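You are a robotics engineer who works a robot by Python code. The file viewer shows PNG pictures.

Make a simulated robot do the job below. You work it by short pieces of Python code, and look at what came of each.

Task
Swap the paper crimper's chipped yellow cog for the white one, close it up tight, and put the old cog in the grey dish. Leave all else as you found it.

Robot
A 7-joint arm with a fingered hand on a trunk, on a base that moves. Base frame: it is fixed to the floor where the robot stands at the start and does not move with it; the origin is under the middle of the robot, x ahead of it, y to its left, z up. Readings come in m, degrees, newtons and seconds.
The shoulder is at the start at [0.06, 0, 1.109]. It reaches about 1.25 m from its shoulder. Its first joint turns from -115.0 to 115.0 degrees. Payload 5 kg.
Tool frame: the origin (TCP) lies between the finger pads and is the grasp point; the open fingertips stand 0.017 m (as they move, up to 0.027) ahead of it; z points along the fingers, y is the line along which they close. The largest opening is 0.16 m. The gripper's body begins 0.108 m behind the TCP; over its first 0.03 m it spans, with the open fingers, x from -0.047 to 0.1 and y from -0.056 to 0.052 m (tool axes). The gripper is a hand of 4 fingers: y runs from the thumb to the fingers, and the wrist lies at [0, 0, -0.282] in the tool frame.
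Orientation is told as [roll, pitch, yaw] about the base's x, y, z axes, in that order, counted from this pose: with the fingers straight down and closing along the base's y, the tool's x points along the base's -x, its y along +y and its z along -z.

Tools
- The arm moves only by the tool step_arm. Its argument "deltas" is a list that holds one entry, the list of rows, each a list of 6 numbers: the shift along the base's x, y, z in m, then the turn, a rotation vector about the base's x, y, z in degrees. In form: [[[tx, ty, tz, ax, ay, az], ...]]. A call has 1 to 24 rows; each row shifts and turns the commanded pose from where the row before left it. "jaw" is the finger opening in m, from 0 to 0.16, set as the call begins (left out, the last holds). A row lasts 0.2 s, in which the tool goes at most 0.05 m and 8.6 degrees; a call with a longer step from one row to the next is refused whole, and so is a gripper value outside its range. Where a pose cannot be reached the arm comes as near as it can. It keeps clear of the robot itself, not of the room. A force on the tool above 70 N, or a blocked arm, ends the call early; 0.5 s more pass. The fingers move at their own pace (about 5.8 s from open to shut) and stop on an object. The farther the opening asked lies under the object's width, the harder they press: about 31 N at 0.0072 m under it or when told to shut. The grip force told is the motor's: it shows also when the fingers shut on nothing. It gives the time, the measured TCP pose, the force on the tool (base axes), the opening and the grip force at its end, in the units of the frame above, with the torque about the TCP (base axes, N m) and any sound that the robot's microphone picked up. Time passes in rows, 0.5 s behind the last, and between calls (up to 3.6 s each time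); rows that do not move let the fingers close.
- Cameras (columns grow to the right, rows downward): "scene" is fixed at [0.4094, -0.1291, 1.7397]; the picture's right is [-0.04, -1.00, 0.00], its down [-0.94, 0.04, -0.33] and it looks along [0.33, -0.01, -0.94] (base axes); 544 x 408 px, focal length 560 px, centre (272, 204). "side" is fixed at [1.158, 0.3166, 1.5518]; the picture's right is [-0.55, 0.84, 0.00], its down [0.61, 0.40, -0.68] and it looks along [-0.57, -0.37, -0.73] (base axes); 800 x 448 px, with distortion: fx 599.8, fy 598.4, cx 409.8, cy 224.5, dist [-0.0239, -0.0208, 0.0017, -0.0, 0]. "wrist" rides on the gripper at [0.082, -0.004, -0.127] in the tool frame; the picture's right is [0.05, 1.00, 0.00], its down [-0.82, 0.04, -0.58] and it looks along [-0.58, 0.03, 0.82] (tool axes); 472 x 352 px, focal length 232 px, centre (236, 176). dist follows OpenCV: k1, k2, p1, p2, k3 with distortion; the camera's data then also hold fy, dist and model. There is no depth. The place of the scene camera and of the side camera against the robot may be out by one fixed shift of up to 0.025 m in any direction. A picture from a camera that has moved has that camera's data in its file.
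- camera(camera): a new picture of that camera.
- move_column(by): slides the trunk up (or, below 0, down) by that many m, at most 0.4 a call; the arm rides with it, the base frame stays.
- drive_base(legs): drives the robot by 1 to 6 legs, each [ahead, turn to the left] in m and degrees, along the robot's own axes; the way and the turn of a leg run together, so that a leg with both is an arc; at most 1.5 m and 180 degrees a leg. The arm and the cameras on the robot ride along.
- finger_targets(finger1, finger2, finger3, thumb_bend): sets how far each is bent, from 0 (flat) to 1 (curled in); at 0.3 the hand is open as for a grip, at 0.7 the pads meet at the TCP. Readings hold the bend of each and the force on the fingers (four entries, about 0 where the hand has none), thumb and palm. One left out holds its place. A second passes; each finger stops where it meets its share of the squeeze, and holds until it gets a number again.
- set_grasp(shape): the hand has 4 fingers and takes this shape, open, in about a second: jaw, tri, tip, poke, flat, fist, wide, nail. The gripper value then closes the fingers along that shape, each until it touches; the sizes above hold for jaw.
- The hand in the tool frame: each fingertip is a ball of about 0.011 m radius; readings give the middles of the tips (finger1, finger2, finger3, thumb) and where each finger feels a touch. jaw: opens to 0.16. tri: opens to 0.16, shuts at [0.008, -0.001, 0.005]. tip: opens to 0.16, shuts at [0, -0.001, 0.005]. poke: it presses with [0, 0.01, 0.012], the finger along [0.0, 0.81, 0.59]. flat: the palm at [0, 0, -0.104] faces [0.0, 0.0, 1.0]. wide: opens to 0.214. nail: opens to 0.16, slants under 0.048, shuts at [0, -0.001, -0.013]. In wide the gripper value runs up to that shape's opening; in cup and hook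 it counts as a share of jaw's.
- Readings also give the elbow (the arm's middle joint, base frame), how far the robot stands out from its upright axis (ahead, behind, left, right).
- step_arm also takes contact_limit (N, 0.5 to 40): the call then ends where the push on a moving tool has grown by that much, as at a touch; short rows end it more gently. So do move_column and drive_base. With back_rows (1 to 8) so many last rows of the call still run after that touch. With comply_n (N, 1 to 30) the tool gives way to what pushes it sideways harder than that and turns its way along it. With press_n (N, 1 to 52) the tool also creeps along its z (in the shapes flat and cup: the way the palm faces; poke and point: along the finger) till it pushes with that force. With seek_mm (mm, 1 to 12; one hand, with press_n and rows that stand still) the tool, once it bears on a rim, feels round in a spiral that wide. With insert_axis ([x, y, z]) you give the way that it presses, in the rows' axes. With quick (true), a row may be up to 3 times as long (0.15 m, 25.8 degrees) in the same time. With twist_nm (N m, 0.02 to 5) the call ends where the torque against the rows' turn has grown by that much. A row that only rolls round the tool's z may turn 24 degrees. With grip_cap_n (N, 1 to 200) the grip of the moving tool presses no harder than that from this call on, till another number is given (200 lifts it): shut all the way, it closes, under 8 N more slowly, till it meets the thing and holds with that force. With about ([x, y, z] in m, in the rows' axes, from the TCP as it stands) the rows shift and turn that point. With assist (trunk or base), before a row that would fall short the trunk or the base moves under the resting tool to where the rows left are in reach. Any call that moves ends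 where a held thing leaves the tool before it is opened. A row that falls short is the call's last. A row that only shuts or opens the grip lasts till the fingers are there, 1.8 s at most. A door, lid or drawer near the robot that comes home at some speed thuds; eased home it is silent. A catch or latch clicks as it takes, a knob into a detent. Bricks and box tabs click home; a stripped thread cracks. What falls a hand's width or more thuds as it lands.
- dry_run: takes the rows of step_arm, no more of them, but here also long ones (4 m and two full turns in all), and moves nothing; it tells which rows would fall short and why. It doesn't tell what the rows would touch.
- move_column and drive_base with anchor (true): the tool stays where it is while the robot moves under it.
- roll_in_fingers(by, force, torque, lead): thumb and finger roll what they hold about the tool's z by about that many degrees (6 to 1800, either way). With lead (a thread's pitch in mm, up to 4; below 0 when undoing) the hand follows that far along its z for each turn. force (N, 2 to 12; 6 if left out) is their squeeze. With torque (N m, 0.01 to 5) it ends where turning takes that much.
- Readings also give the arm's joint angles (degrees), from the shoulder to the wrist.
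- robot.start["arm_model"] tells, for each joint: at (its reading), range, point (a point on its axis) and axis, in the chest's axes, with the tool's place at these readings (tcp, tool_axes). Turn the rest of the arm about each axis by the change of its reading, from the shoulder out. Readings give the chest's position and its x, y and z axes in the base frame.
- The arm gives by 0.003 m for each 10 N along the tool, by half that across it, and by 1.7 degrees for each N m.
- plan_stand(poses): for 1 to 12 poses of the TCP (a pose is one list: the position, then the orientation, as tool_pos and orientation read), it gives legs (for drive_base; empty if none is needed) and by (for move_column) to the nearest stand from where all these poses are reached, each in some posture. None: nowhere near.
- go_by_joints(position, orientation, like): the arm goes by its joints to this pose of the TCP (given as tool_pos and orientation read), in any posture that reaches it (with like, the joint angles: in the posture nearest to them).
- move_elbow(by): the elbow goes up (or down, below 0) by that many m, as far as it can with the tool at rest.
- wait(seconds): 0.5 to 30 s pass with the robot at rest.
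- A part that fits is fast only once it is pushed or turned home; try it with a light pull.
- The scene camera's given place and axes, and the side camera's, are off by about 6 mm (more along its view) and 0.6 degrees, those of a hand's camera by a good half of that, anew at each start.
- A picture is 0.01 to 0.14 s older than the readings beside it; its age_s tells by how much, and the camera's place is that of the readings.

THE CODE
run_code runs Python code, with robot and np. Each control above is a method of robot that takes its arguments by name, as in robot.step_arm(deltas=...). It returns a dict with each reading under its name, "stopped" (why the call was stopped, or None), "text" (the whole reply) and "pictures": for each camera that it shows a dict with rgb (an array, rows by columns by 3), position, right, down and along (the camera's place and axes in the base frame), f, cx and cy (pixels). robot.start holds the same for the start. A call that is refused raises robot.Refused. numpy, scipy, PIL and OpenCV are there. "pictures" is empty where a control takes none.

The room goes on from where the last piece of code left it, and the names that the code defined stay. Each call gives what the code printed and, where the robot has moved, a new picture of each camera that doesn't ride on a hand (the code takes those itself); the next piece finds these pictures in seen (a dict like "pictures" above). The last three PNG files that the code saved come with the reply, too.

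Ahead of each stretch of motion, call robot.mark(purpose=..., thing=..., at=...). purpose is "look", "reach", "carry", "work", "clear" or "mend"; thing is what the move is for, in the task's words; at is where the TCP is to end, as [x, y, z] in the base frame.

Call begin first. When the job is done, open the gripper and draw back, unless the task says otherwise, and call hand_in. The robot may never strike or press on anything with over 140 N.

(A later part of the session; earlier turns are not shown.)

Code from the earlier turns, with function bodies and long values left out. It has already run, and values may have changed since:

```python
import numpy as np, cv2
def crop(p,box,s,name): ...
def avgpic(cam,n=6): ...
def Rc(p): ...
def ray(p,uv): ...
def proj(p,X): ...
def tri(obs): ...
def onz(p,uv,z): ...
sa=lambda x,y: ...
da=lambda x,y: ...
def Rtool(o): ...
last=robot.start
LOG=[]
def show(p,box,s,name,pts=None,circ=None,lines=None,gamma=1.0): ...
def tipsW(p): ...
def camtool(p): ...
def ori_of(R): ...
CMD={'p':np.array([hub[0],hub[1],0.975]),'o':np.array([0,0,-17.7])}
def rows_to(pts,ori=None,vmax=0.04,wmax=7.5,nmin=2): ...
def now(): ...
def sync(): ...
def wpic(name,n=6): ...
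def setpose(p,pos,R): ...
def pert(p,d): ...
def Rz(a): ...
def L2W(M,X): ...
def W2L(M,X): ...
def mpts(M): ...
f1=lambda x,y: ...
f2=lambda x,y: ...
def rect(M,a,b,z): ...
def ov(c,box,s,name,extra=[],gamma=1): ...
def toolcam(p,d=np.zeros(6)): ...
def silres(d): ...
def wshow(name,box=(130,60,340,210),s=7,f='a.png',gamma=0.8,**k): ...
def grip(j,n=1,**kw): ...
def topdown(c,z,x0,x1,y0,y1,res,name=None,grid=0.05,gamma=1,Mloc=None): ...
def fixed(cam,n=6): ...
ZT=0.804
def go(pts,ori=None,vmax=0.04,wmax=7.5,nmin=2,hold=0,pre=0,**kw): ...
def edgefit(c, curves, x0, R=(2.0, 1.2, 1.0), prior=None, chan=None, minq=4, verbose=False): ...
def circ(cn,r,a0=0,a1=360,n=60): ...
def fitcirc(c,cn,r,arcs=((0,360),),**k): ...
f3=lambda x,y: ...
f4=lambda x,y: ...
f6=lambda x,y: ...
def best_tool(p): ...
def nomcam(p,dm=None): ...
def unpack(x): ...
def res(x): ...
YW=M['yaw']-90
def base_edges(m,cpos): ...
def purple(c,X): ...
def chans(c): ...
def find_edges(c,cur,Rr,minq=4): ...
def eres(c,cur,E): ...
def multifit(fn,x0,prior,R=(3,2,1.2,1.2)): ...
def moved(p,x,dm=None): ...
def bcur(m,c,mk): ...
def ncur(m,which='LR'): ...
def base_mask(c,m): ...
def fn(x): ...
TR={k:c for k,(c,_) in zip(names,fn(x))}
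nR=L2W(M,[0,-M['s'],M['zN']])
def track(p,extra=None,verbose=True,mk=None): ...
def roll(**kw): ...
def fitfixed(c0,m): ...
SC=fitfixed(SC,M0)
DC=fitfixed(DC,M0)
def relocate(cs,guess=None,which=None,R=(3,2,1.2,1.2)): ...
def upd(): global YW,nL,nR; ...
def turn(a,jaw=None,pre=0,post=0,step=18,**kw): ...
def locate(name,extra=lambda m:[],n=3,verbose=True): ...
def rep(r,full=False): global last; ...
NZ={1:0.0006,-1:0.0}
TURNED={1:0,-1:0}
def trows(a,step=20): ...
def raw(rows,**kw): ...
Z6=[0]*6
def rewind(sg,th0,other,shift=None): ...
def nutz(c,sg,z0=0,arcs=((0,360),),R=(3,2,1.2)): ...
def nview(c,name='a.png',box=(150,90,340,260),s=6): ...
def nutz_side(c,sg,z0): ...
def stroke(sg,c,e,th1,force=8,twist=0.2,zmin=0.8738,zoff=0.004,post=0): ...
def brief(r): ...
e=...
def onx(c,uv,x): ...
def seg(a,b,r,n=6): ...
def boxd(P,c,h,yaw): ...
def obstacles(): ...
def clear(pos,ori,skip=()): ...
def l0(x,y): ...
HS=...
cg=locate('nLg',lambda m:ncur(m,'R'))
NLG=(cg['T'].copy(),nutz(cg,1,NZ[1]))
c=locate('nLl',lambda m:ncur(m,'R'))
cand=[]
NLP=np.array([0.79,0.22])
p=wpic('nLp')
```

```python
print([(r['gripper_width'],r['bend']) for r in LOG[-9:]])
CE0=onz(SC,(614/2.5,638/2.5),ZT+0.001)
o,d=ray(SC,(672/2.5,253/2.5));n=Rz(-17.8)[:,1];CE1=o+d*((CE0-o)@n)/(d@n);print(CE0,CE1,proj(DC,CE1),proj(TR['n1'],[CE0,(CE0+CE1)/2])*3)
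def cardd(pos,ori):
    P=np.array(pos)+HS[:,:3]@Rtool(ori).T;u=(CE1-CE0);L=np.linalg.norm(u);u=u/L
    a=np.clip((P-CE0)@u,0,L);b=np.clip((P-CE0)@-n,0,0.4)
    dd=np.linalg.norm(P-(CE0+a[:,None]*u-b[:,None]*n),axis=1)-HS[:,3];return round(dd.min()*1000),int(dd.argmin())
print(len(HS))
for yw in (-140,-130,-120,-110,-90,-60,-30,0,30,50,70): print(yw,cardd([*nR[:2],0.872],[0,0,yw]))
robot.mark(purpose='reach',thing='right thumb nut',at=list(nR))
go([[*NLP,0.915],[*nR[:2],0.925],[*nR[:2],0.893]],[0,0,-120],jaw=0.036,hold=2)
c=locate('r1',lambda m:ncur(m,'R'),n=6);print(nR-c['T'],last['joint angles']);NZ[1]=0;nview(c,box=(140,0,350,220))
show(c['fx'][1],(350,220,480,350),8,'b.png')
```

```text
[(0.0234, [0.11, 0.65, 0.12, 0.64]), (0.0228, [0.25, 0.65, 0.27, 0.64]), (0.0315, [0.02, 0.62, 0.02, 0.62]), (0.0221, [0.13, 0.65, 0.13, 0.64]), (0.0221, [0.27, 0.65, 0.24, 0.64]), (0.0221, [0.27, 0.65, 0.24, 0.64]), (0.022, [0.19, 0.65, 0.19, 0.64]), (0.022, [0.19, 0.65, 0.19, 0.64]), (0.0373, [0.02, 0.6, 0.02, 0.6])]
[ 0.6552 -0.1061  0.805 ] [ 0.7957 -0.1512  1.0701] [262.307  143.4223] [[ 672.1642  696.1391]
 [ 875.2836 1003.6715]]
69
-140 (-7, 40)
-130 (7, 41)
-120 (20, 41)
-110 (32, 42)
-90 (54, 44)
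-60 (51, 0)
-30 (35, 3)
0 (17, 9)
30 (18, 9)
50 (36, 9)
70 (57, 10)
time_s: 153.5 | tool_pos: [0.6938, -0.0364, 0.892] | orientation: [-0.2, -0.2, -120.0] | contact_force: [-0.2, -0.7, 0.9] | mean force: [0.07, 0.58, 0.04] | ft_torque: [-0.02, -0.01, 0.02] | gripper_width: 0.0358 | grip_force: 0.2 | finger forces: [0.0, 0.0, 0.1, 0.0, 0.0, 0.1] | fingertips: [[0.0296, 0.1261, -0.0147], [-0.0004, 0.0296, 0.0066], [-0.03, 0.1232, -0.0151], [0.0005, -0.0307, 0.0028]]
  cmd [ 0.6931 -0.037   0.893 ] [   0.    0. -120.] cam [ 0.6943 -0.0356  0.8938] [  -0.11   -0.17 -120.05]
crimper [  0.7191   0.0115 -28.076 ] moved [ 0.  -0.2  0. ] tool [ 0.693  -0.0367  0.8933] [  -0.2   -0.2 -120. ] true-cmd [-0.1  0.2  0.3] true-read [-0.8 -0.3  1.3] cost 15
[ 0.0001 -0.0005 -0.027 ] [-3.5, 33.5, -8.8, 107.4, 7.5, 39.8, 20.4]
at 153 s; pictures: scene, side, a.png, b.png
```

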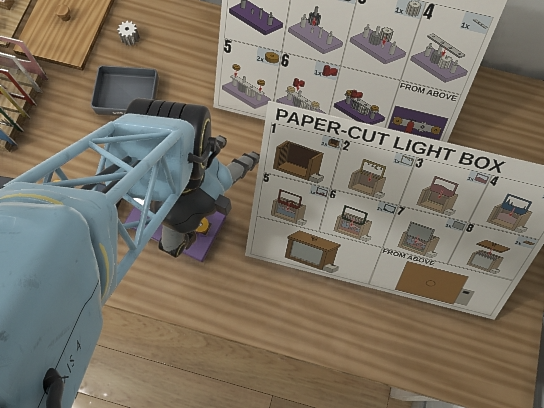

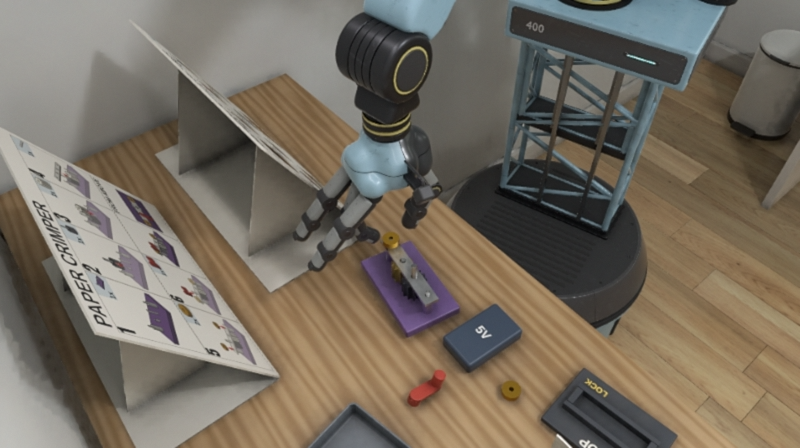

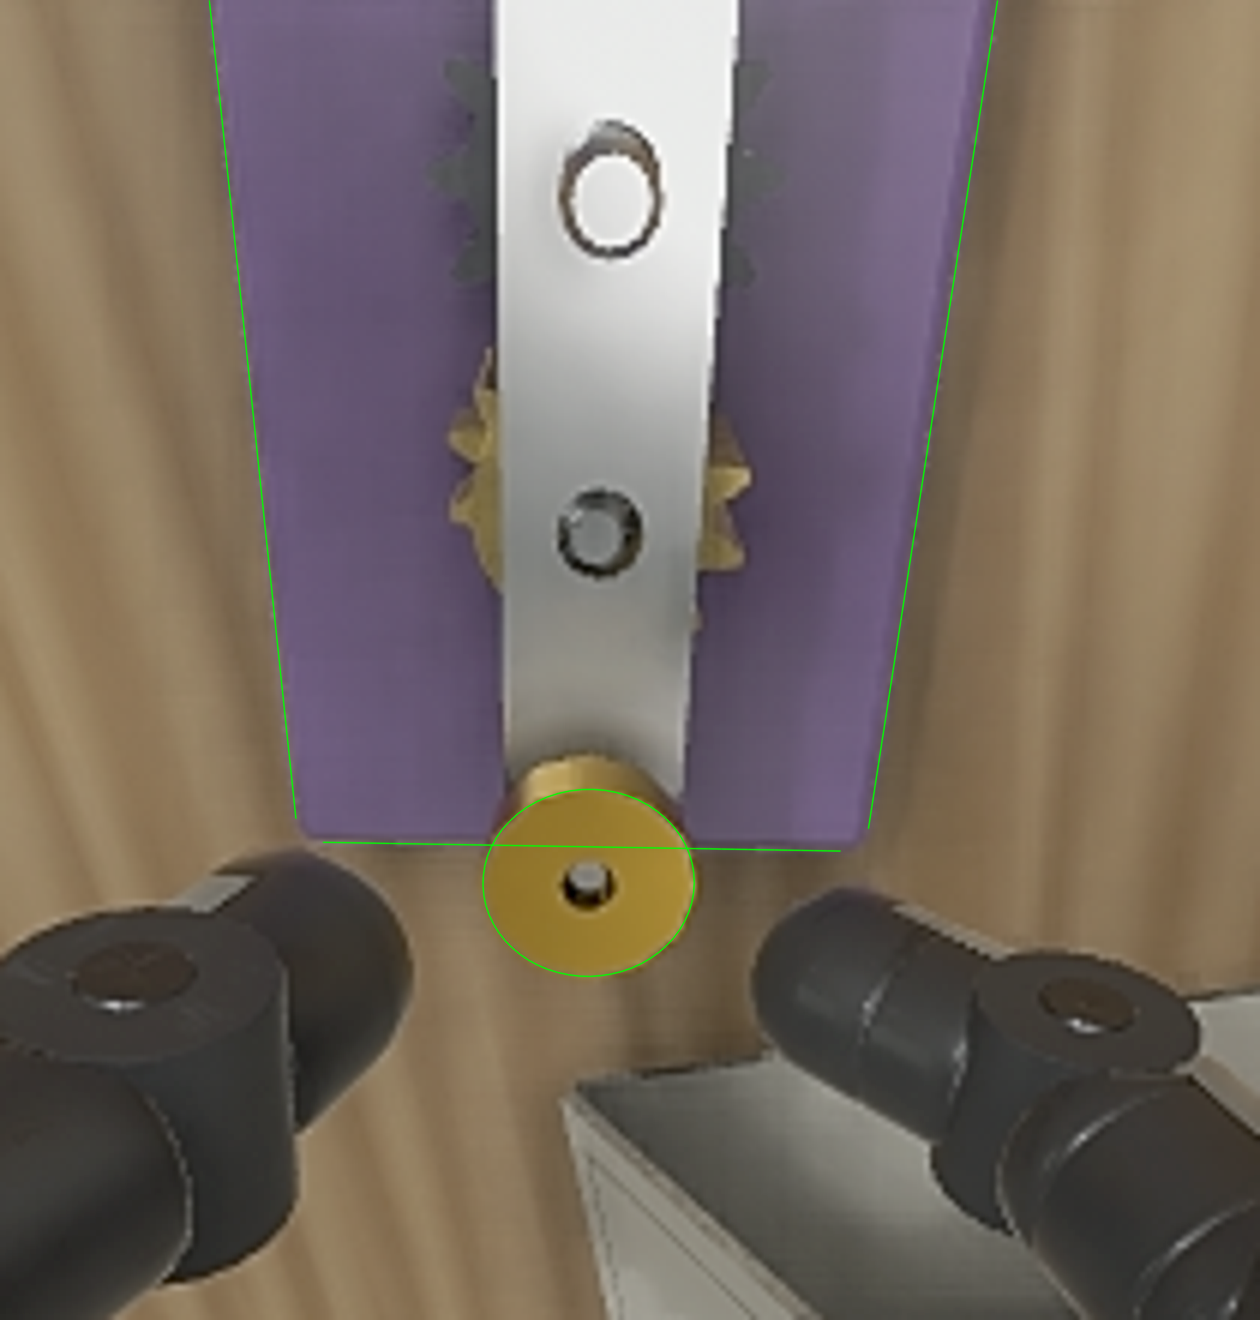

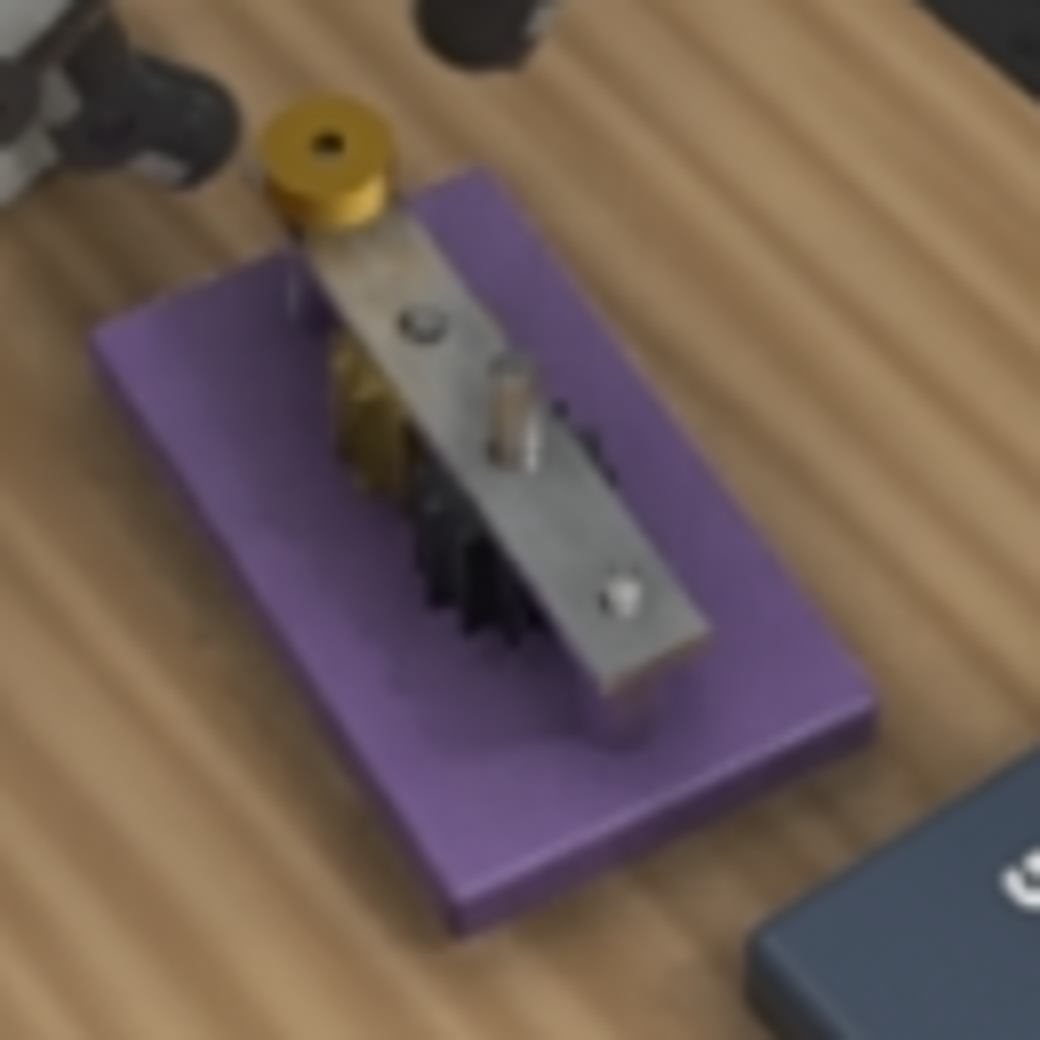

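```python
CMD['p']=c['T'].copy()
go([*nR[:2],0.8692],vmax=0.009,jaw=0.032,grip_cap_n=14,hold=1)
c=locate('r2',lambda m:ncur(m,'R'));print((nR-c['T'])@c['R']);CMD['p']=c['T'].copy()
if np.linalg.norm((nR-c['T'])[:2])>0.001: go([*nR[:2],0.8692])
robot.mark(purpose='work',thing='right thumb nut',at=list(nR+[0,0,0.008]))
r=rep(robot.finger_targets(finger1=0.02,finger2=0.7,finger3=0.02,thumb_bend=0.7));print(r['bend'])
c=locate('r3');print((nR-c['T'])@c['R']);nview(c)
```

```text
time_s: 154.8 | tool_pos: [0.6916, -0.0376, 0.8694] | orientation: [-0.1, -0.2, -119.9] | contact_force: [0.5, 0.8, -0.1] | ft_torque: [0.0, 0.0, 0.01] | gripper_width: 0.0322 | grip_force: 0.0 | finger forces: [0.0, 0.0, 0.0, 0.0, 0.0, 0.0] | fingertips: [[0.0301, 0.1216, -0.0123], [0.0001, 0.0268, 0.0062], [-0.0304, 0.1245, -0.0142], [0.0007, -0.0284, 0.0038]]
  cmd [ 0.6931 -0.0372  0.8692] [   0.    0. -120.] cam [ 0.6929 -0.0358  0.8693] [  -0.13   -0.14 -120.01]
crimper [  0.7192   0.0116 -28.0141] moved [0.1 0.1 0.1] tool [ 0.692  -0.0376  0.8693] [  -0.1   -0.2 -120. ] true-cmd [-1.1 -0.4  0.1] true-read [ 0.4  0.  -0.1] cost 16
[0.001  0.0009 0.003 ]
time_s: 155.4 | tool_pos: [0.6943, -0.0378, 0.869] | orientation: [-0.2, -0.2, -119.9] | contact_force: [0.5, 0.4, -0.5] | ft_torque: [0.02, -0.01, 0.01] | gripper_width: 0.0322 | grip_force: 0.0 | finger forces: [0.0, 0.1, 0.0, 0.0, 0.0, 0.1] | fingertips: [[0.0301, 0.1216, -0.0123], [0.0001, 0.0268, 0.0062], [-0.0304, 0.1245, -0.0142], [0.0007, -0.0284, 0.0038]]
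  cmd [ 0.6933 -0.0371  0.8692] [   0.    0. -120.] cam [ 0.6936 -0.0371  0.8699] [  -0.15   -0.15 -120.09]
time_s: 156.6 | tool_pos: [0.6912, -0.0372, 0.8692] | orientation: [-0.2, -0.2, -119.9] | contact_force: [-6.0, 2.5, 1.4] | mean force: [-2.77, 1.1, 1.45] | ft_torque: [-0.05, -0.11, 0.02] | gripper_width: 0.1277 | grip_force: 9.2 | finger forces: [0.1, 5.6, 0.1, 0.0, 12.4, 0.0] | fingertips: [[0.0295, 0.1197, -0.0094], [0.0, 0.0252, 0.0102], [-0.03, 0.1246, -0.0145], [0.0004, -0.019, 0.0058]] | touch: [-, [0.0006, 0.0163, 0.0107], -, [0.0001, -0.0103, 0.0053]]
[0.05, 0.62, 0.01, 0.69]
crimper [  0.7195   0.0113 -27.6487] moved [ 0.3 -0.3  0.4] tool [ 0.6912 -0.0357  0.8699] [  -0.2   -0.2 -120. ] true-cmd [-2.   1.4  0.7] true-read [0.  1.5 0.7] cost 11
[-0.0003  0.0032  0.0035]
at 157 s; pictures: scene, side, a.png
```

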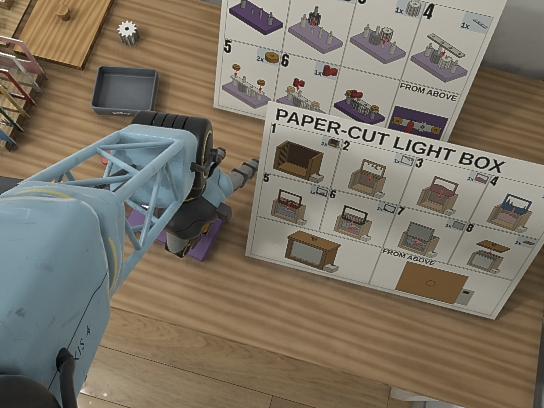

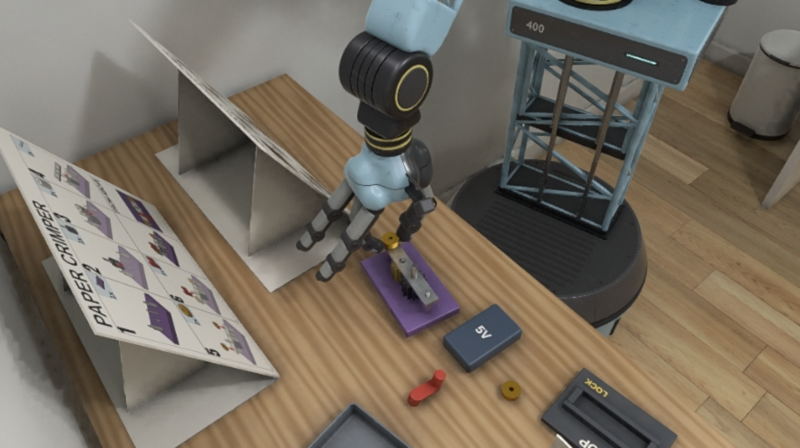

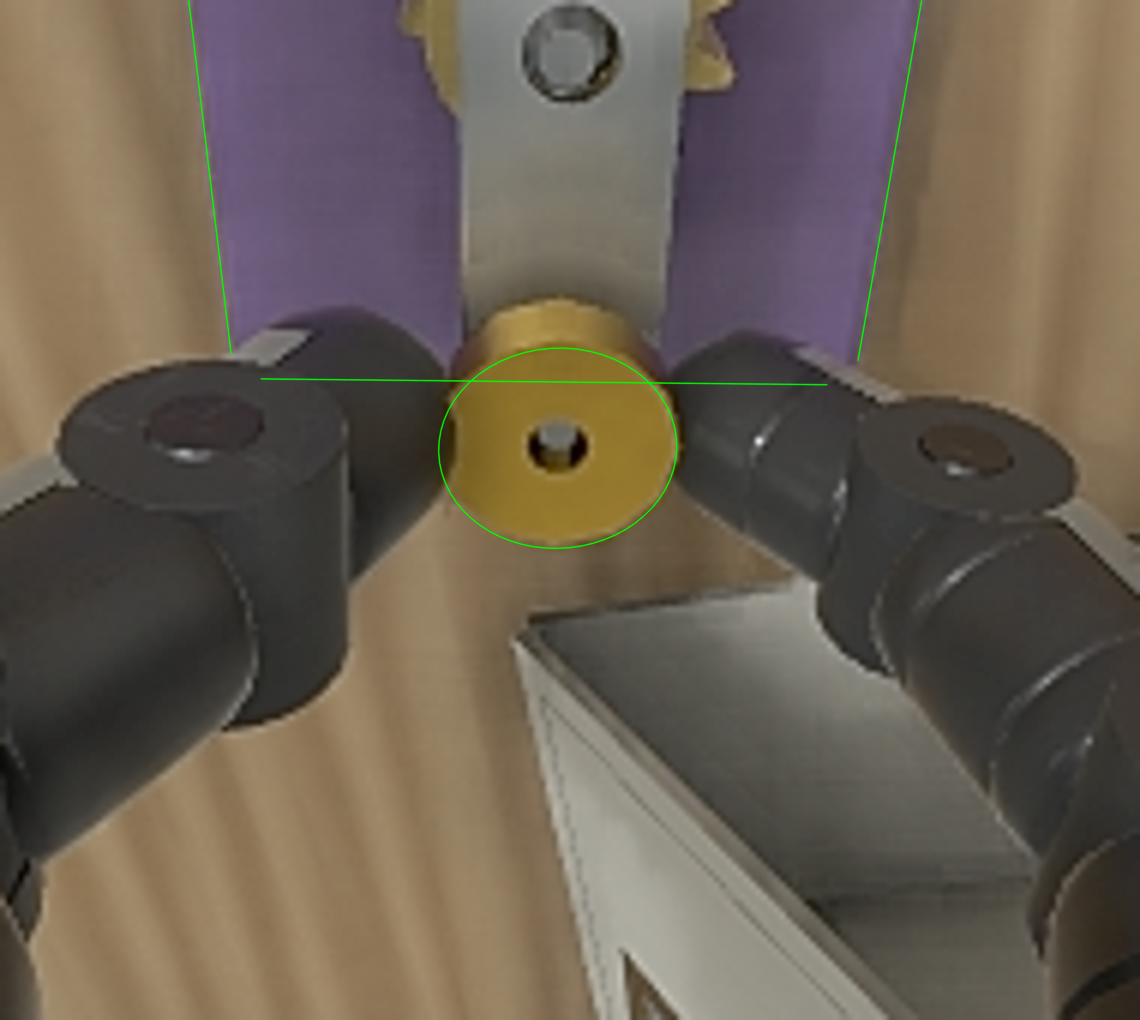

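```python
r=raw([Z6,Z6],jaw=0.018,grip_cap_n=14);print(r['bend'])
c=locate('r4');print((nR-c['T'])@c['R']);nview(c)
```

```text
time_s: 158.5 | tool_pos: [0.6936, -0.0376, 0.8684] | orientation: [-0.2, -0.2, -120.0] | contact_force: [0.3, -0.2, -1.3] | mean force: [-1.84, 0.9, 0.31] | ft_torque: [0.02, -0.01, -0.06] | gripper_width: 0.0184 | grip_force: 0.0 | finger forces: [0.0, 2.8, 0.0, 0.0, 2.3, 0.1] | fingertips: [[0.0296, 0.1259, -0.0158], [0.0002, 0.0229, 0.0076], [-0.0305, 0.1233, -0.0142], [-0.0002, -0.0226, 0.0048]] | touch: [-, [0.001, 0.0144, 0.0071], -, [-0.0004, -0.0122, 0.0045]]
[0.01, 0.64, 0.01, 0.66]
crimper [  0.7194   0.0112 -27.7049] moved [-0.1 -0.1 -0.1] tool [ 0.6933 -0.0373  0.869 ] [  -0.1   -0.2 -120. ] true-cmd [ 0.  -0.2 -0.2] true-read [-0.3  0.3  0.6] cost 11
[-0.0001  0.0006  0.0027]
at 158 s; pictures: scene, side, a.png
```

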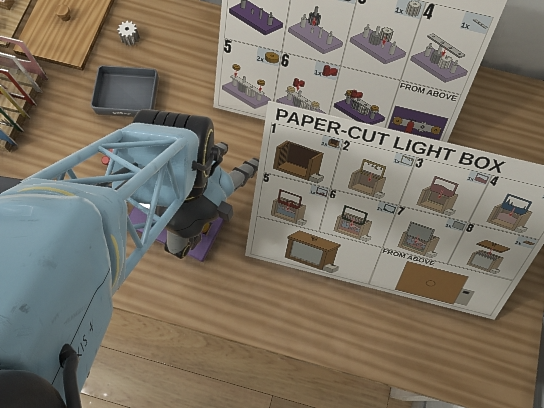

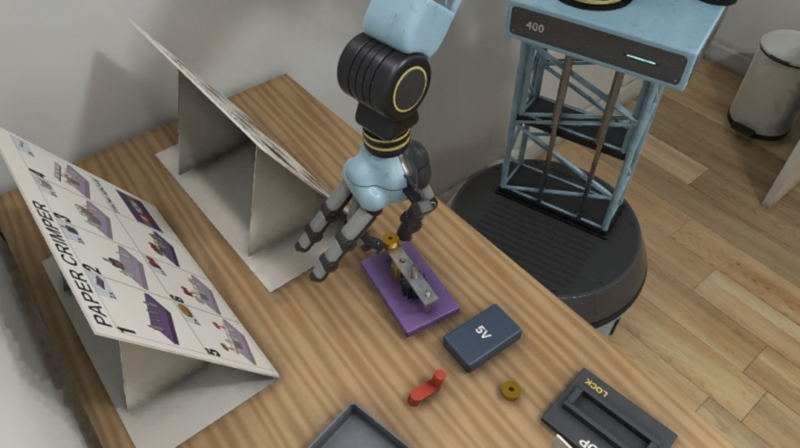

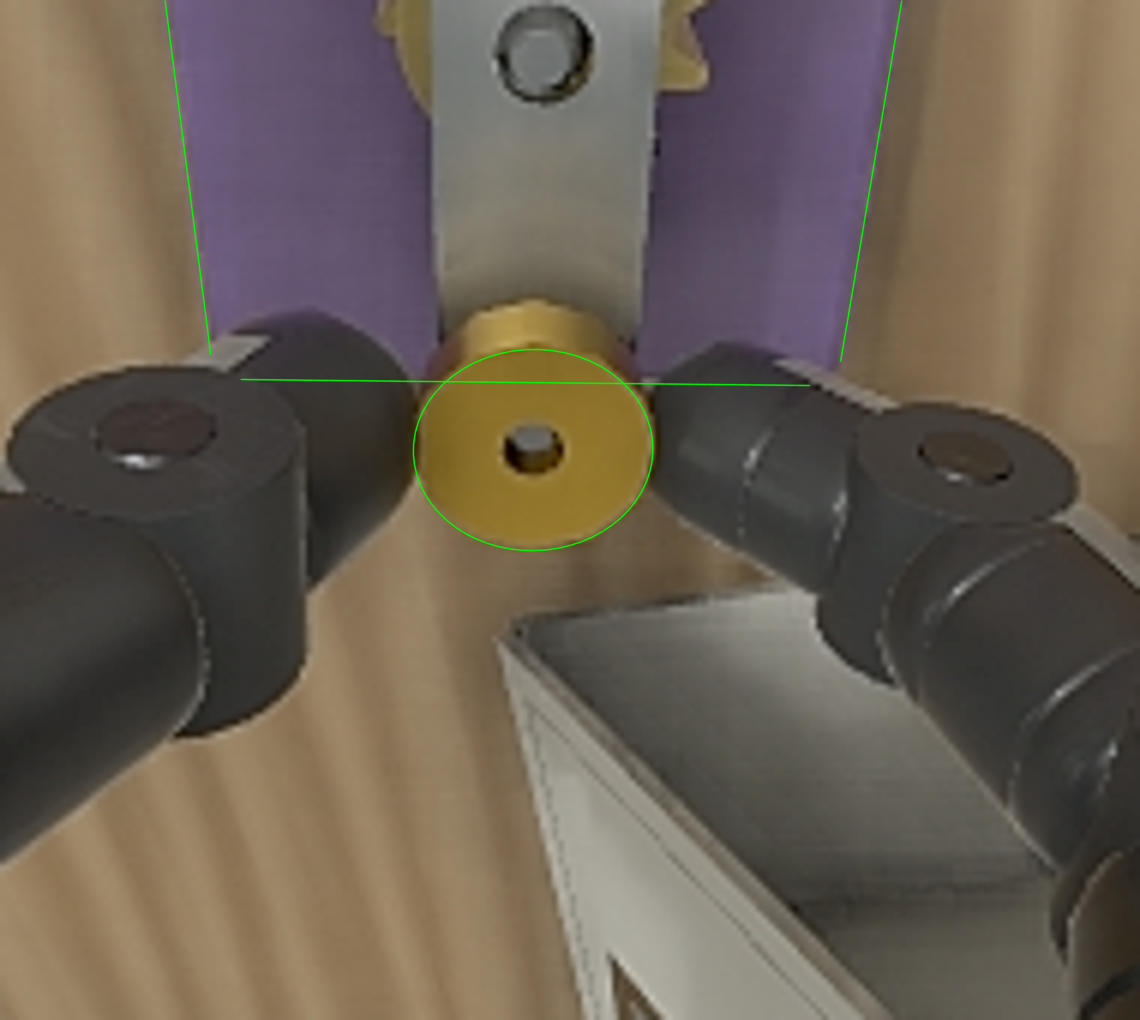

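```python
r=raw([Z6],jaw=0.0,grip_cap_n=14);print(r['bend'])
r=raw(trows(30,step=8)+[Z6],twist_nm=0.35);print(r['bend'])
c=locate('r5');print((nR-c['T'])@c['R']);nview(c)
```

```text
time_s: 160.0 | tool_pos: [0.6933, -0.0376, 0.8681] | orientation: [-0.1, -0.2, -120.0] | contact_force: [-2.3, -0.5, 0.2] | mean force: [-0.69, -0.51, 0.03] | ft_torque: [0.0, -0.01, -0.05] | gripper_width: 0.0182 | grip_force: 13.8 | finger forces: [0.0, 12.9, 0.0, 0.0, 13.9, 0.1] | fingertips: [[0.0302, 0.0987, 0.0035], [-0.0008, 0.0225, 0.007], [-0.0298, 0.098, 0.0028], [-0.0001, -0.0215, 0.0038]] | touch: [-, [0.0014, 0.0135, 0.0067], -, [0.0001, -0.0121, 0.0045]]
[0.23, 0.64, 0.25, 0.66]
time_s: 161.5 | tool_pos: [0.6944, -0.0384, 0.8692] | orientation: [-0.1, 0.0, -90.0] | contact_force: [-0.3, -0.6, -1.0] | ft_torque: [-0.01, -0.02, -0.04] | gripper_width: 0.0179 | grip_force: 14.2 | finger forces: [0.1, 12.9, 0.1, 0.0, 13.9, 0.0] | fingertips: [[0.0304, 0.0948, 0.0035], [-0.0006, 0.0211, 0.0074], [-0.0303, 0.0946, 0.0051], [-0.0001, -0.0215, 0.0038]] | touch: [-, [0.0032, 0.014, 0.0072], -, [-0.0005, -0.0129, 0.0044]]
[0.27, 0.64, 0.27, 0.66]
crimper [  0.7195   0.0113 -27.72  ] moved [ 0.1  0.1 -0. ] tool [ 0.6932 -0.0386  0.868 ] [ -0.1  -0.1 -90. ] true-cmd [-0.  -1.5 -1.2] true-read [-1.2 -0.2 -1.2] cost 9
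[0.0011 0.0006 0.0017]
at 162 s; pictures: scene, side, a.png
```

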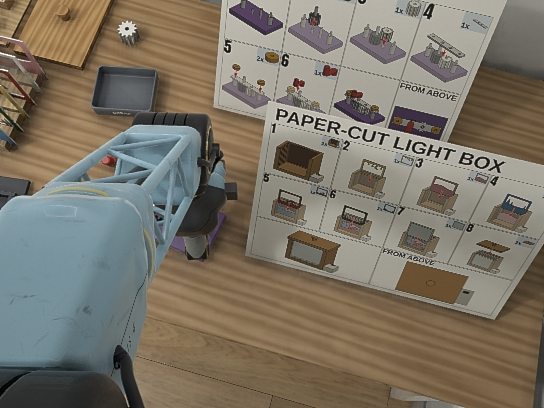

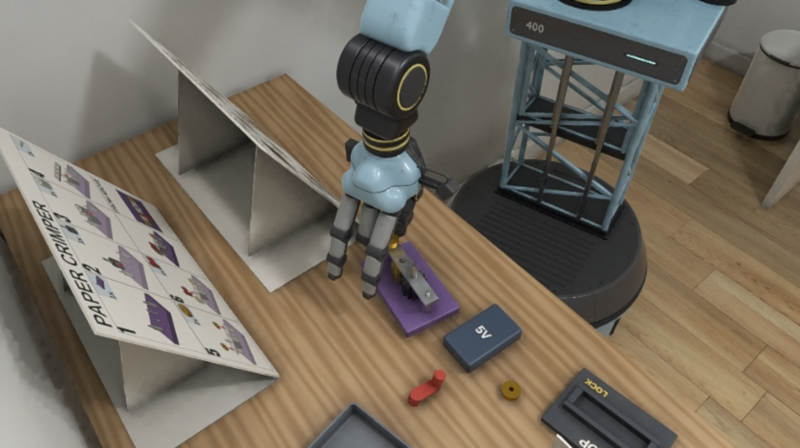

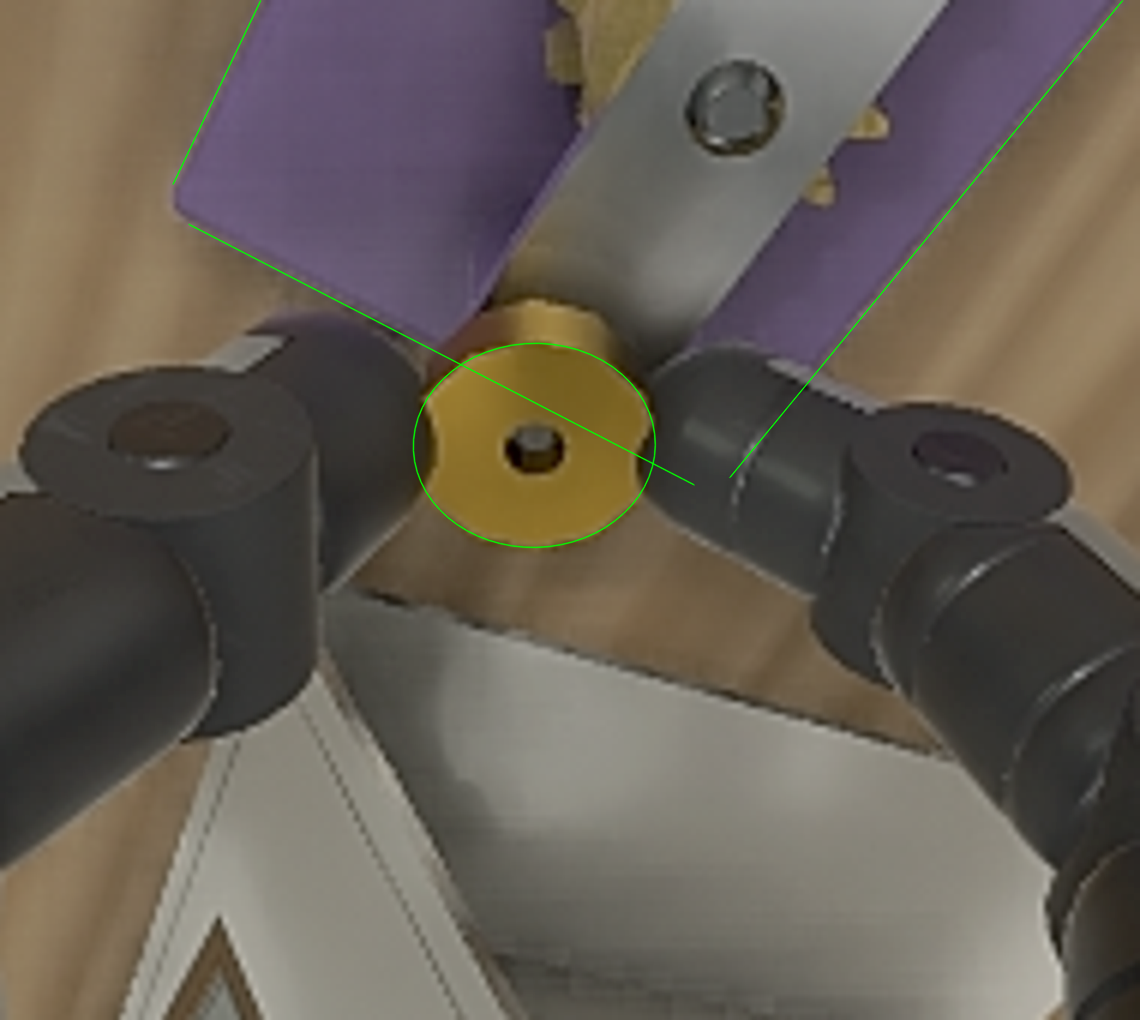

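```python
CMD['p']=c['T'].copy();TURNED[-1]=30
c,e=rewind(-1,-122-YW,'',shift=np.r_[0.6*(nR-c['T'])[:2],0.8738-c['T'][2]-0.0005])
zt=0.8738;d=np.r_[0.6*e[:2]*(np.linalg.norm(e[:2])>0.0011),(zt-c['T'][2])*(abs(zt-c['T'][2])>0.0008)]
r=raw(([list(d)+[0,0,0],Z6] if np.any(d) else [])+[Z6],jaw=0.018,grip_cap_n=8);print(r['bend'])
r=raw(trows(55),twist_nm=0.2);print(r['bend']);TURNED[-1]+=55
c=locate('r6');print((nR-c['T'])@c['R']);nview(c)
```

```text
time_s: 163.7 | tool_pos: [0.6942, -0.0373, 0.8746] | orientation: [-0.2, 0.1, -122.3] | contact_force: [0.5, -0.3, 0.0] | ft_torque: [0.02, -0.02, 0.0] | gripper_width: 0.0325 | grip_force: 0.1 | finger forces: [0.0, 0.0, 0.0, 0.1, 0.0, 0.0] | fingertips: [[0.0306, 0.1234, -0.0153], [-0.0005, 0.0269, 0.0057], [-0.0299, 0.1213, -0.0121], [-0.0002, -0.0292, 0.004]]
crimper [  0.7193   0.0112 -27.8014] moved [-0.2 -0.1 -0.1] tool [ 0.6943 -0.0378  0.8756] [  -0.2    0.1 -122.3] true-cmd [0.7 0.1 2.3] true-read [ 0.1 -0.5  1. ] cost 14
   nut up -0.46 turned 30 err [-0.7  0.3 -9.7]
time_s: 164.8 | tool_pos: [0.6953, -0.0371, 0.874] | orientation: [-0.2, 0.1, -122.2] | contact_force: [0.8, -0.1, -0.5] | mean force: [-0.07, 0.34, -0.13] | ft_torque: [-0.01, 0.02, -0.01] | gripper_width: 0.0236 | grip_force: 7.8 | finger forces: [0.1, 5.1, 0.0, 0.0, 4.9, 0.0] | fingertips: [[0.0301, 0.1148, -0.0077], [-0.0004, 0.0207, 0.005], [-0.0295, 0.1126, -0.0048], [-0.0004, -0.022, 0.0025]] | touch: [-, [0.0002, 0.0134, 0.0078], -, [-0.0007, -0.0132, 0.0077]]
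[0.1, 0.65, 0.11, 0.64]
time_s: 166.1 | tool_pos: [0.6948, -0.0369, 0.8743] | orientation: [-0.4, -0.1, -67.1] | contact_force: [-2.8, -0.4, 0.2] | ft_torque: [0.01, 0.07, -0.05] | gripper_width: 0.023 | grip_force: 7.7 | finger forces: [0.0, 4.6, 0.1, 0.0, 7.0, 0.1] | fingertips: [[0.0294, 0.0952, 0.0037], [-0.0004, 0.0207, 0.005], [-0.0302, 0.0946, 0.004], [0.0001, -0.0219, 0.0047]] | touch: [-, [0.001, 0.0129, 0.0076], -, [-0.001, -0.0135, 0.0078]]
[0.27, 0.65, 0.27, 0.65]
crimper [  0.7195   0.0112 -27.7194] moved [ 0.1 -0.   0.1] tool [ 0.6942 -0.037   0.874 ] [ -0.3  -0.1 -67.1] true-cmd [-0.1  0.9  0.2] true-read [-0.6 -0.1 -0.3] cost 12
[-0.0004 -0.0006  0.0077]
at 166 s; pictures: scene, side, a.png
```

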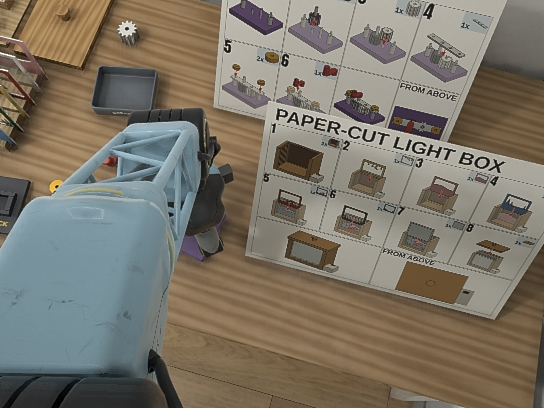

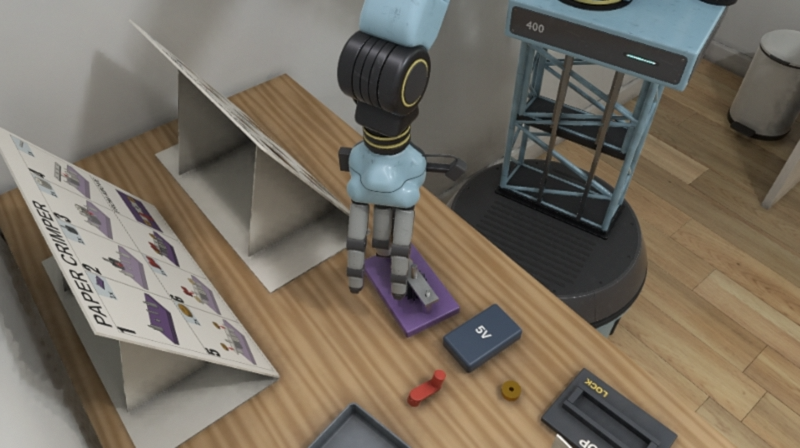

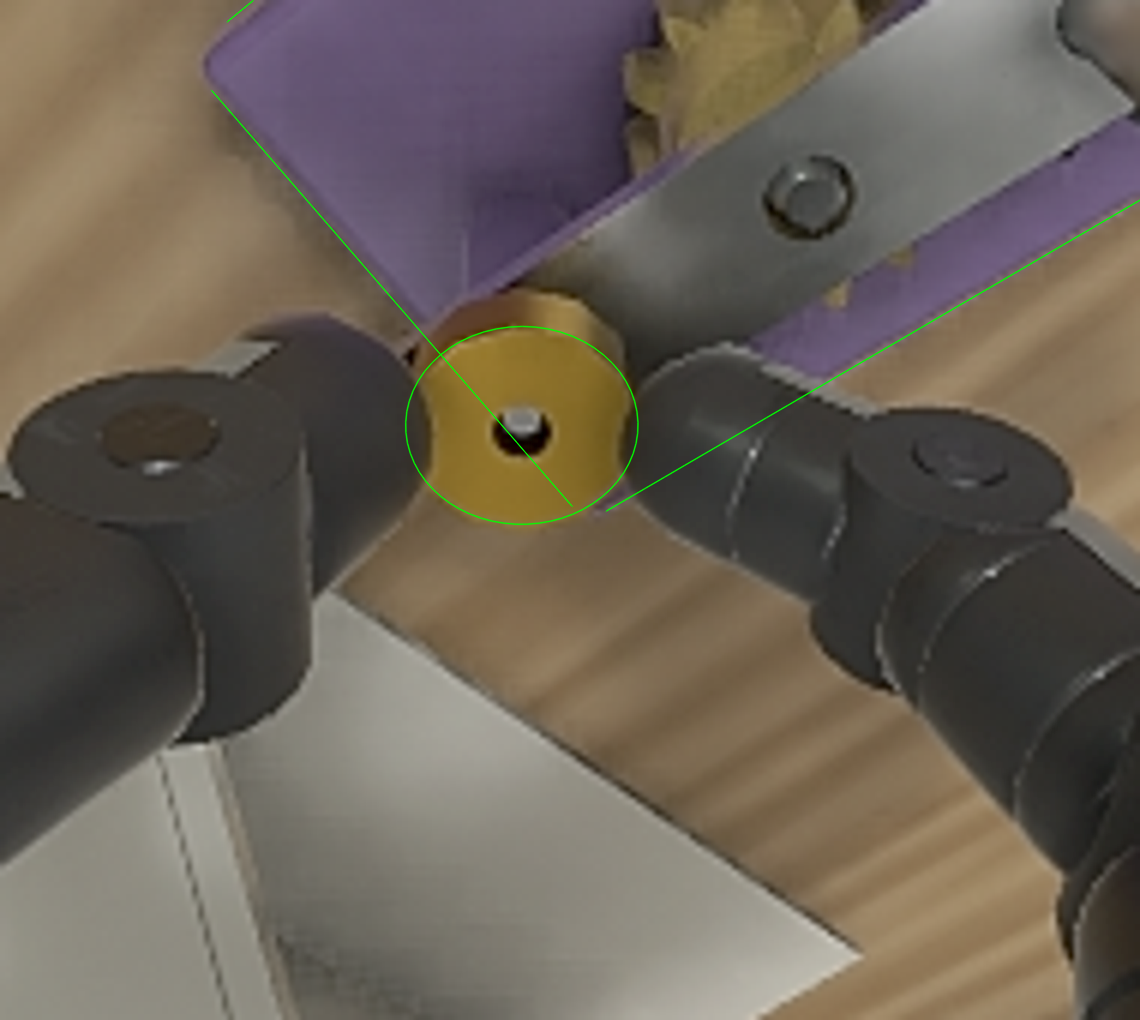

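```python
r=rep(robot.finger_targets(finger1=0.02,finger3=0.02));print(r['bend'],r['joint angles'])
```

```text
time_s: 167.1 | tool_pos: [0.695, -0.0369, 0.8744] | orientation: [-0.4, 0.1, -67.1] | contact_force: [-2.2, 0.0, 0.8] | mean force: [-2.39, 0.27, 0.84] | ft_torque: [0.0, 0.05, -0.05] | gripper_width: 0.1196 | grip_force: 5.8 | finger forces: [0.0, 4.7, 0.0, 0.0, 7.3, 0.0] | fingertips: [[0.0302, 0.1087, -0.0032], [0.0002, 0.0189, 0.0048], [-0.0311, 0.1089, -0.0042], [0.0008, -0.0232, 0.0038]] | touch: [-, [0.0007, 0.0119, 0.0087], -, [-0.0014, -0.012, 0.0081]]
[0.16, 0.65, 0.16, 0.65] [7.1, 35.0, 4.9, 107.3, -4.9, 38.2, -21.9]
at 167 s; pictures: scene, side
```

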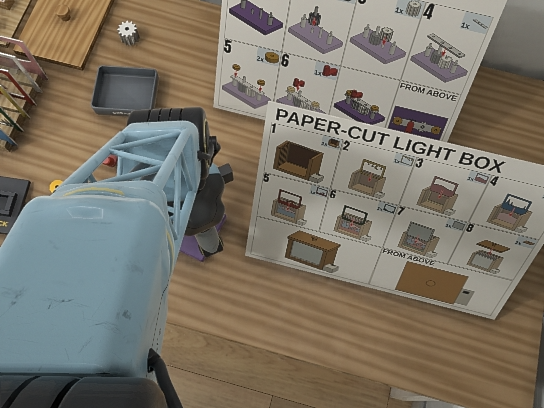

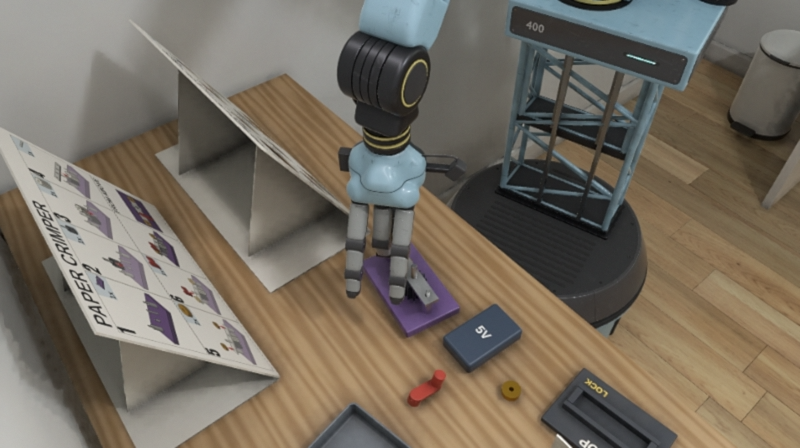

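```python
r=raw([Z6]+trows(50-CMD['o'][2],step=16),twist_nm=0.2);print(r['bend'],r['joint angles']);TURNED[-1]+=117
c=locate('r7');print((nR-c['T'])@c['R']);nview(c)
if not r['stopped']:
    r=raw([Z6]+trows(-122-CMD['o'][2]),jaw=0.032,grip_cap_n=24);print(r['bend'])
    c=locate('s');NZ[-1]=nutz(c,-1,0,R=(2,1.2))[0];CMD['p']=c['T'].copy();e=nR-c['T'];print(NZ,e);nview(c,'b.png')
```

```text
time_s: 169.6 | tool_pos: [0.6945, -0.0385, 0.874] | orientation: [-0.2, 0.1, 49.9] | contact_force: [-2.2, -1.5, 3.1] | ft_torque: [-0.03, 0.05, -0.02] | gripper_width: 0.1299 | grip_force: 6.5 | finger forces: [0.1, 6.5, 0.0, 0.0, 6.9, 0.0] | fingertips: [[0.0304, 0.1186, -0.0113], [-0.0001, 0.0212, 0.0048], [-0.0297, 0.1186, -0.0106], [0.0004, -0.0221, 0.0043]] | touch: [-, [0.0003, 0.0131, 0.0079], -, [-0.001, -0.0119, 0.0076]]
[0.07, 0.65, 0.07, 0.65] [29.1, 39.6, 33.9, 107.7, -32.1, 42.4, -116.8]
crimper [  0.7193   0.0109 -27.6575] moved [-0.1 -0.3  0.1] tool [ 0.6943 -0.0378  0.8742] [-0.2  0.1 49.9] true-cmd [-0.   0.1  0.4] true-read [-0.2  0.7  0.2] cost 13
[0.0005 0.0004 0.0079]
time_s: 173.1 | tool_pos: [0.6955, -0.0378, 0.8739] | orientation: [-0.3, 0.1, -122.4] | contact_force: [0.9, -0.4, 0.0] | ft_torque: [-0.02, -0.01, 0.02] | gripper_width: 0.0332 | grip_force: 0.1 | finger forces: [0.0, 0.0, 0.0, 0.1, 0.0, 0.1] | fingertips: [[0.0303, 0.1243, -0.0141], [-0.0006, 0.0268, 0.0062], [-0.0301, 0.1237, -0.0129], [-0.0003, -0.0285, 0.0041]]
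[0.02, 0.62, 0.02, 0.62]
crimper [  0.7195   0.0112 -27.73  ] moved [ 0.1  0.3 -0.1] tool [ 0.695  -0.0378  0.8741] [  -0.2    0.1 -122.4] true-cmd [0.6 0.1 0.3] true-read [-0.5  0.   0.2] cost 12
{1: 0, -1: np.float64(0.00011709329455942736)} [-0.0012  0.0002 -0.0078]
at 173 s; pictures: scene, side, a.png, b.png
```

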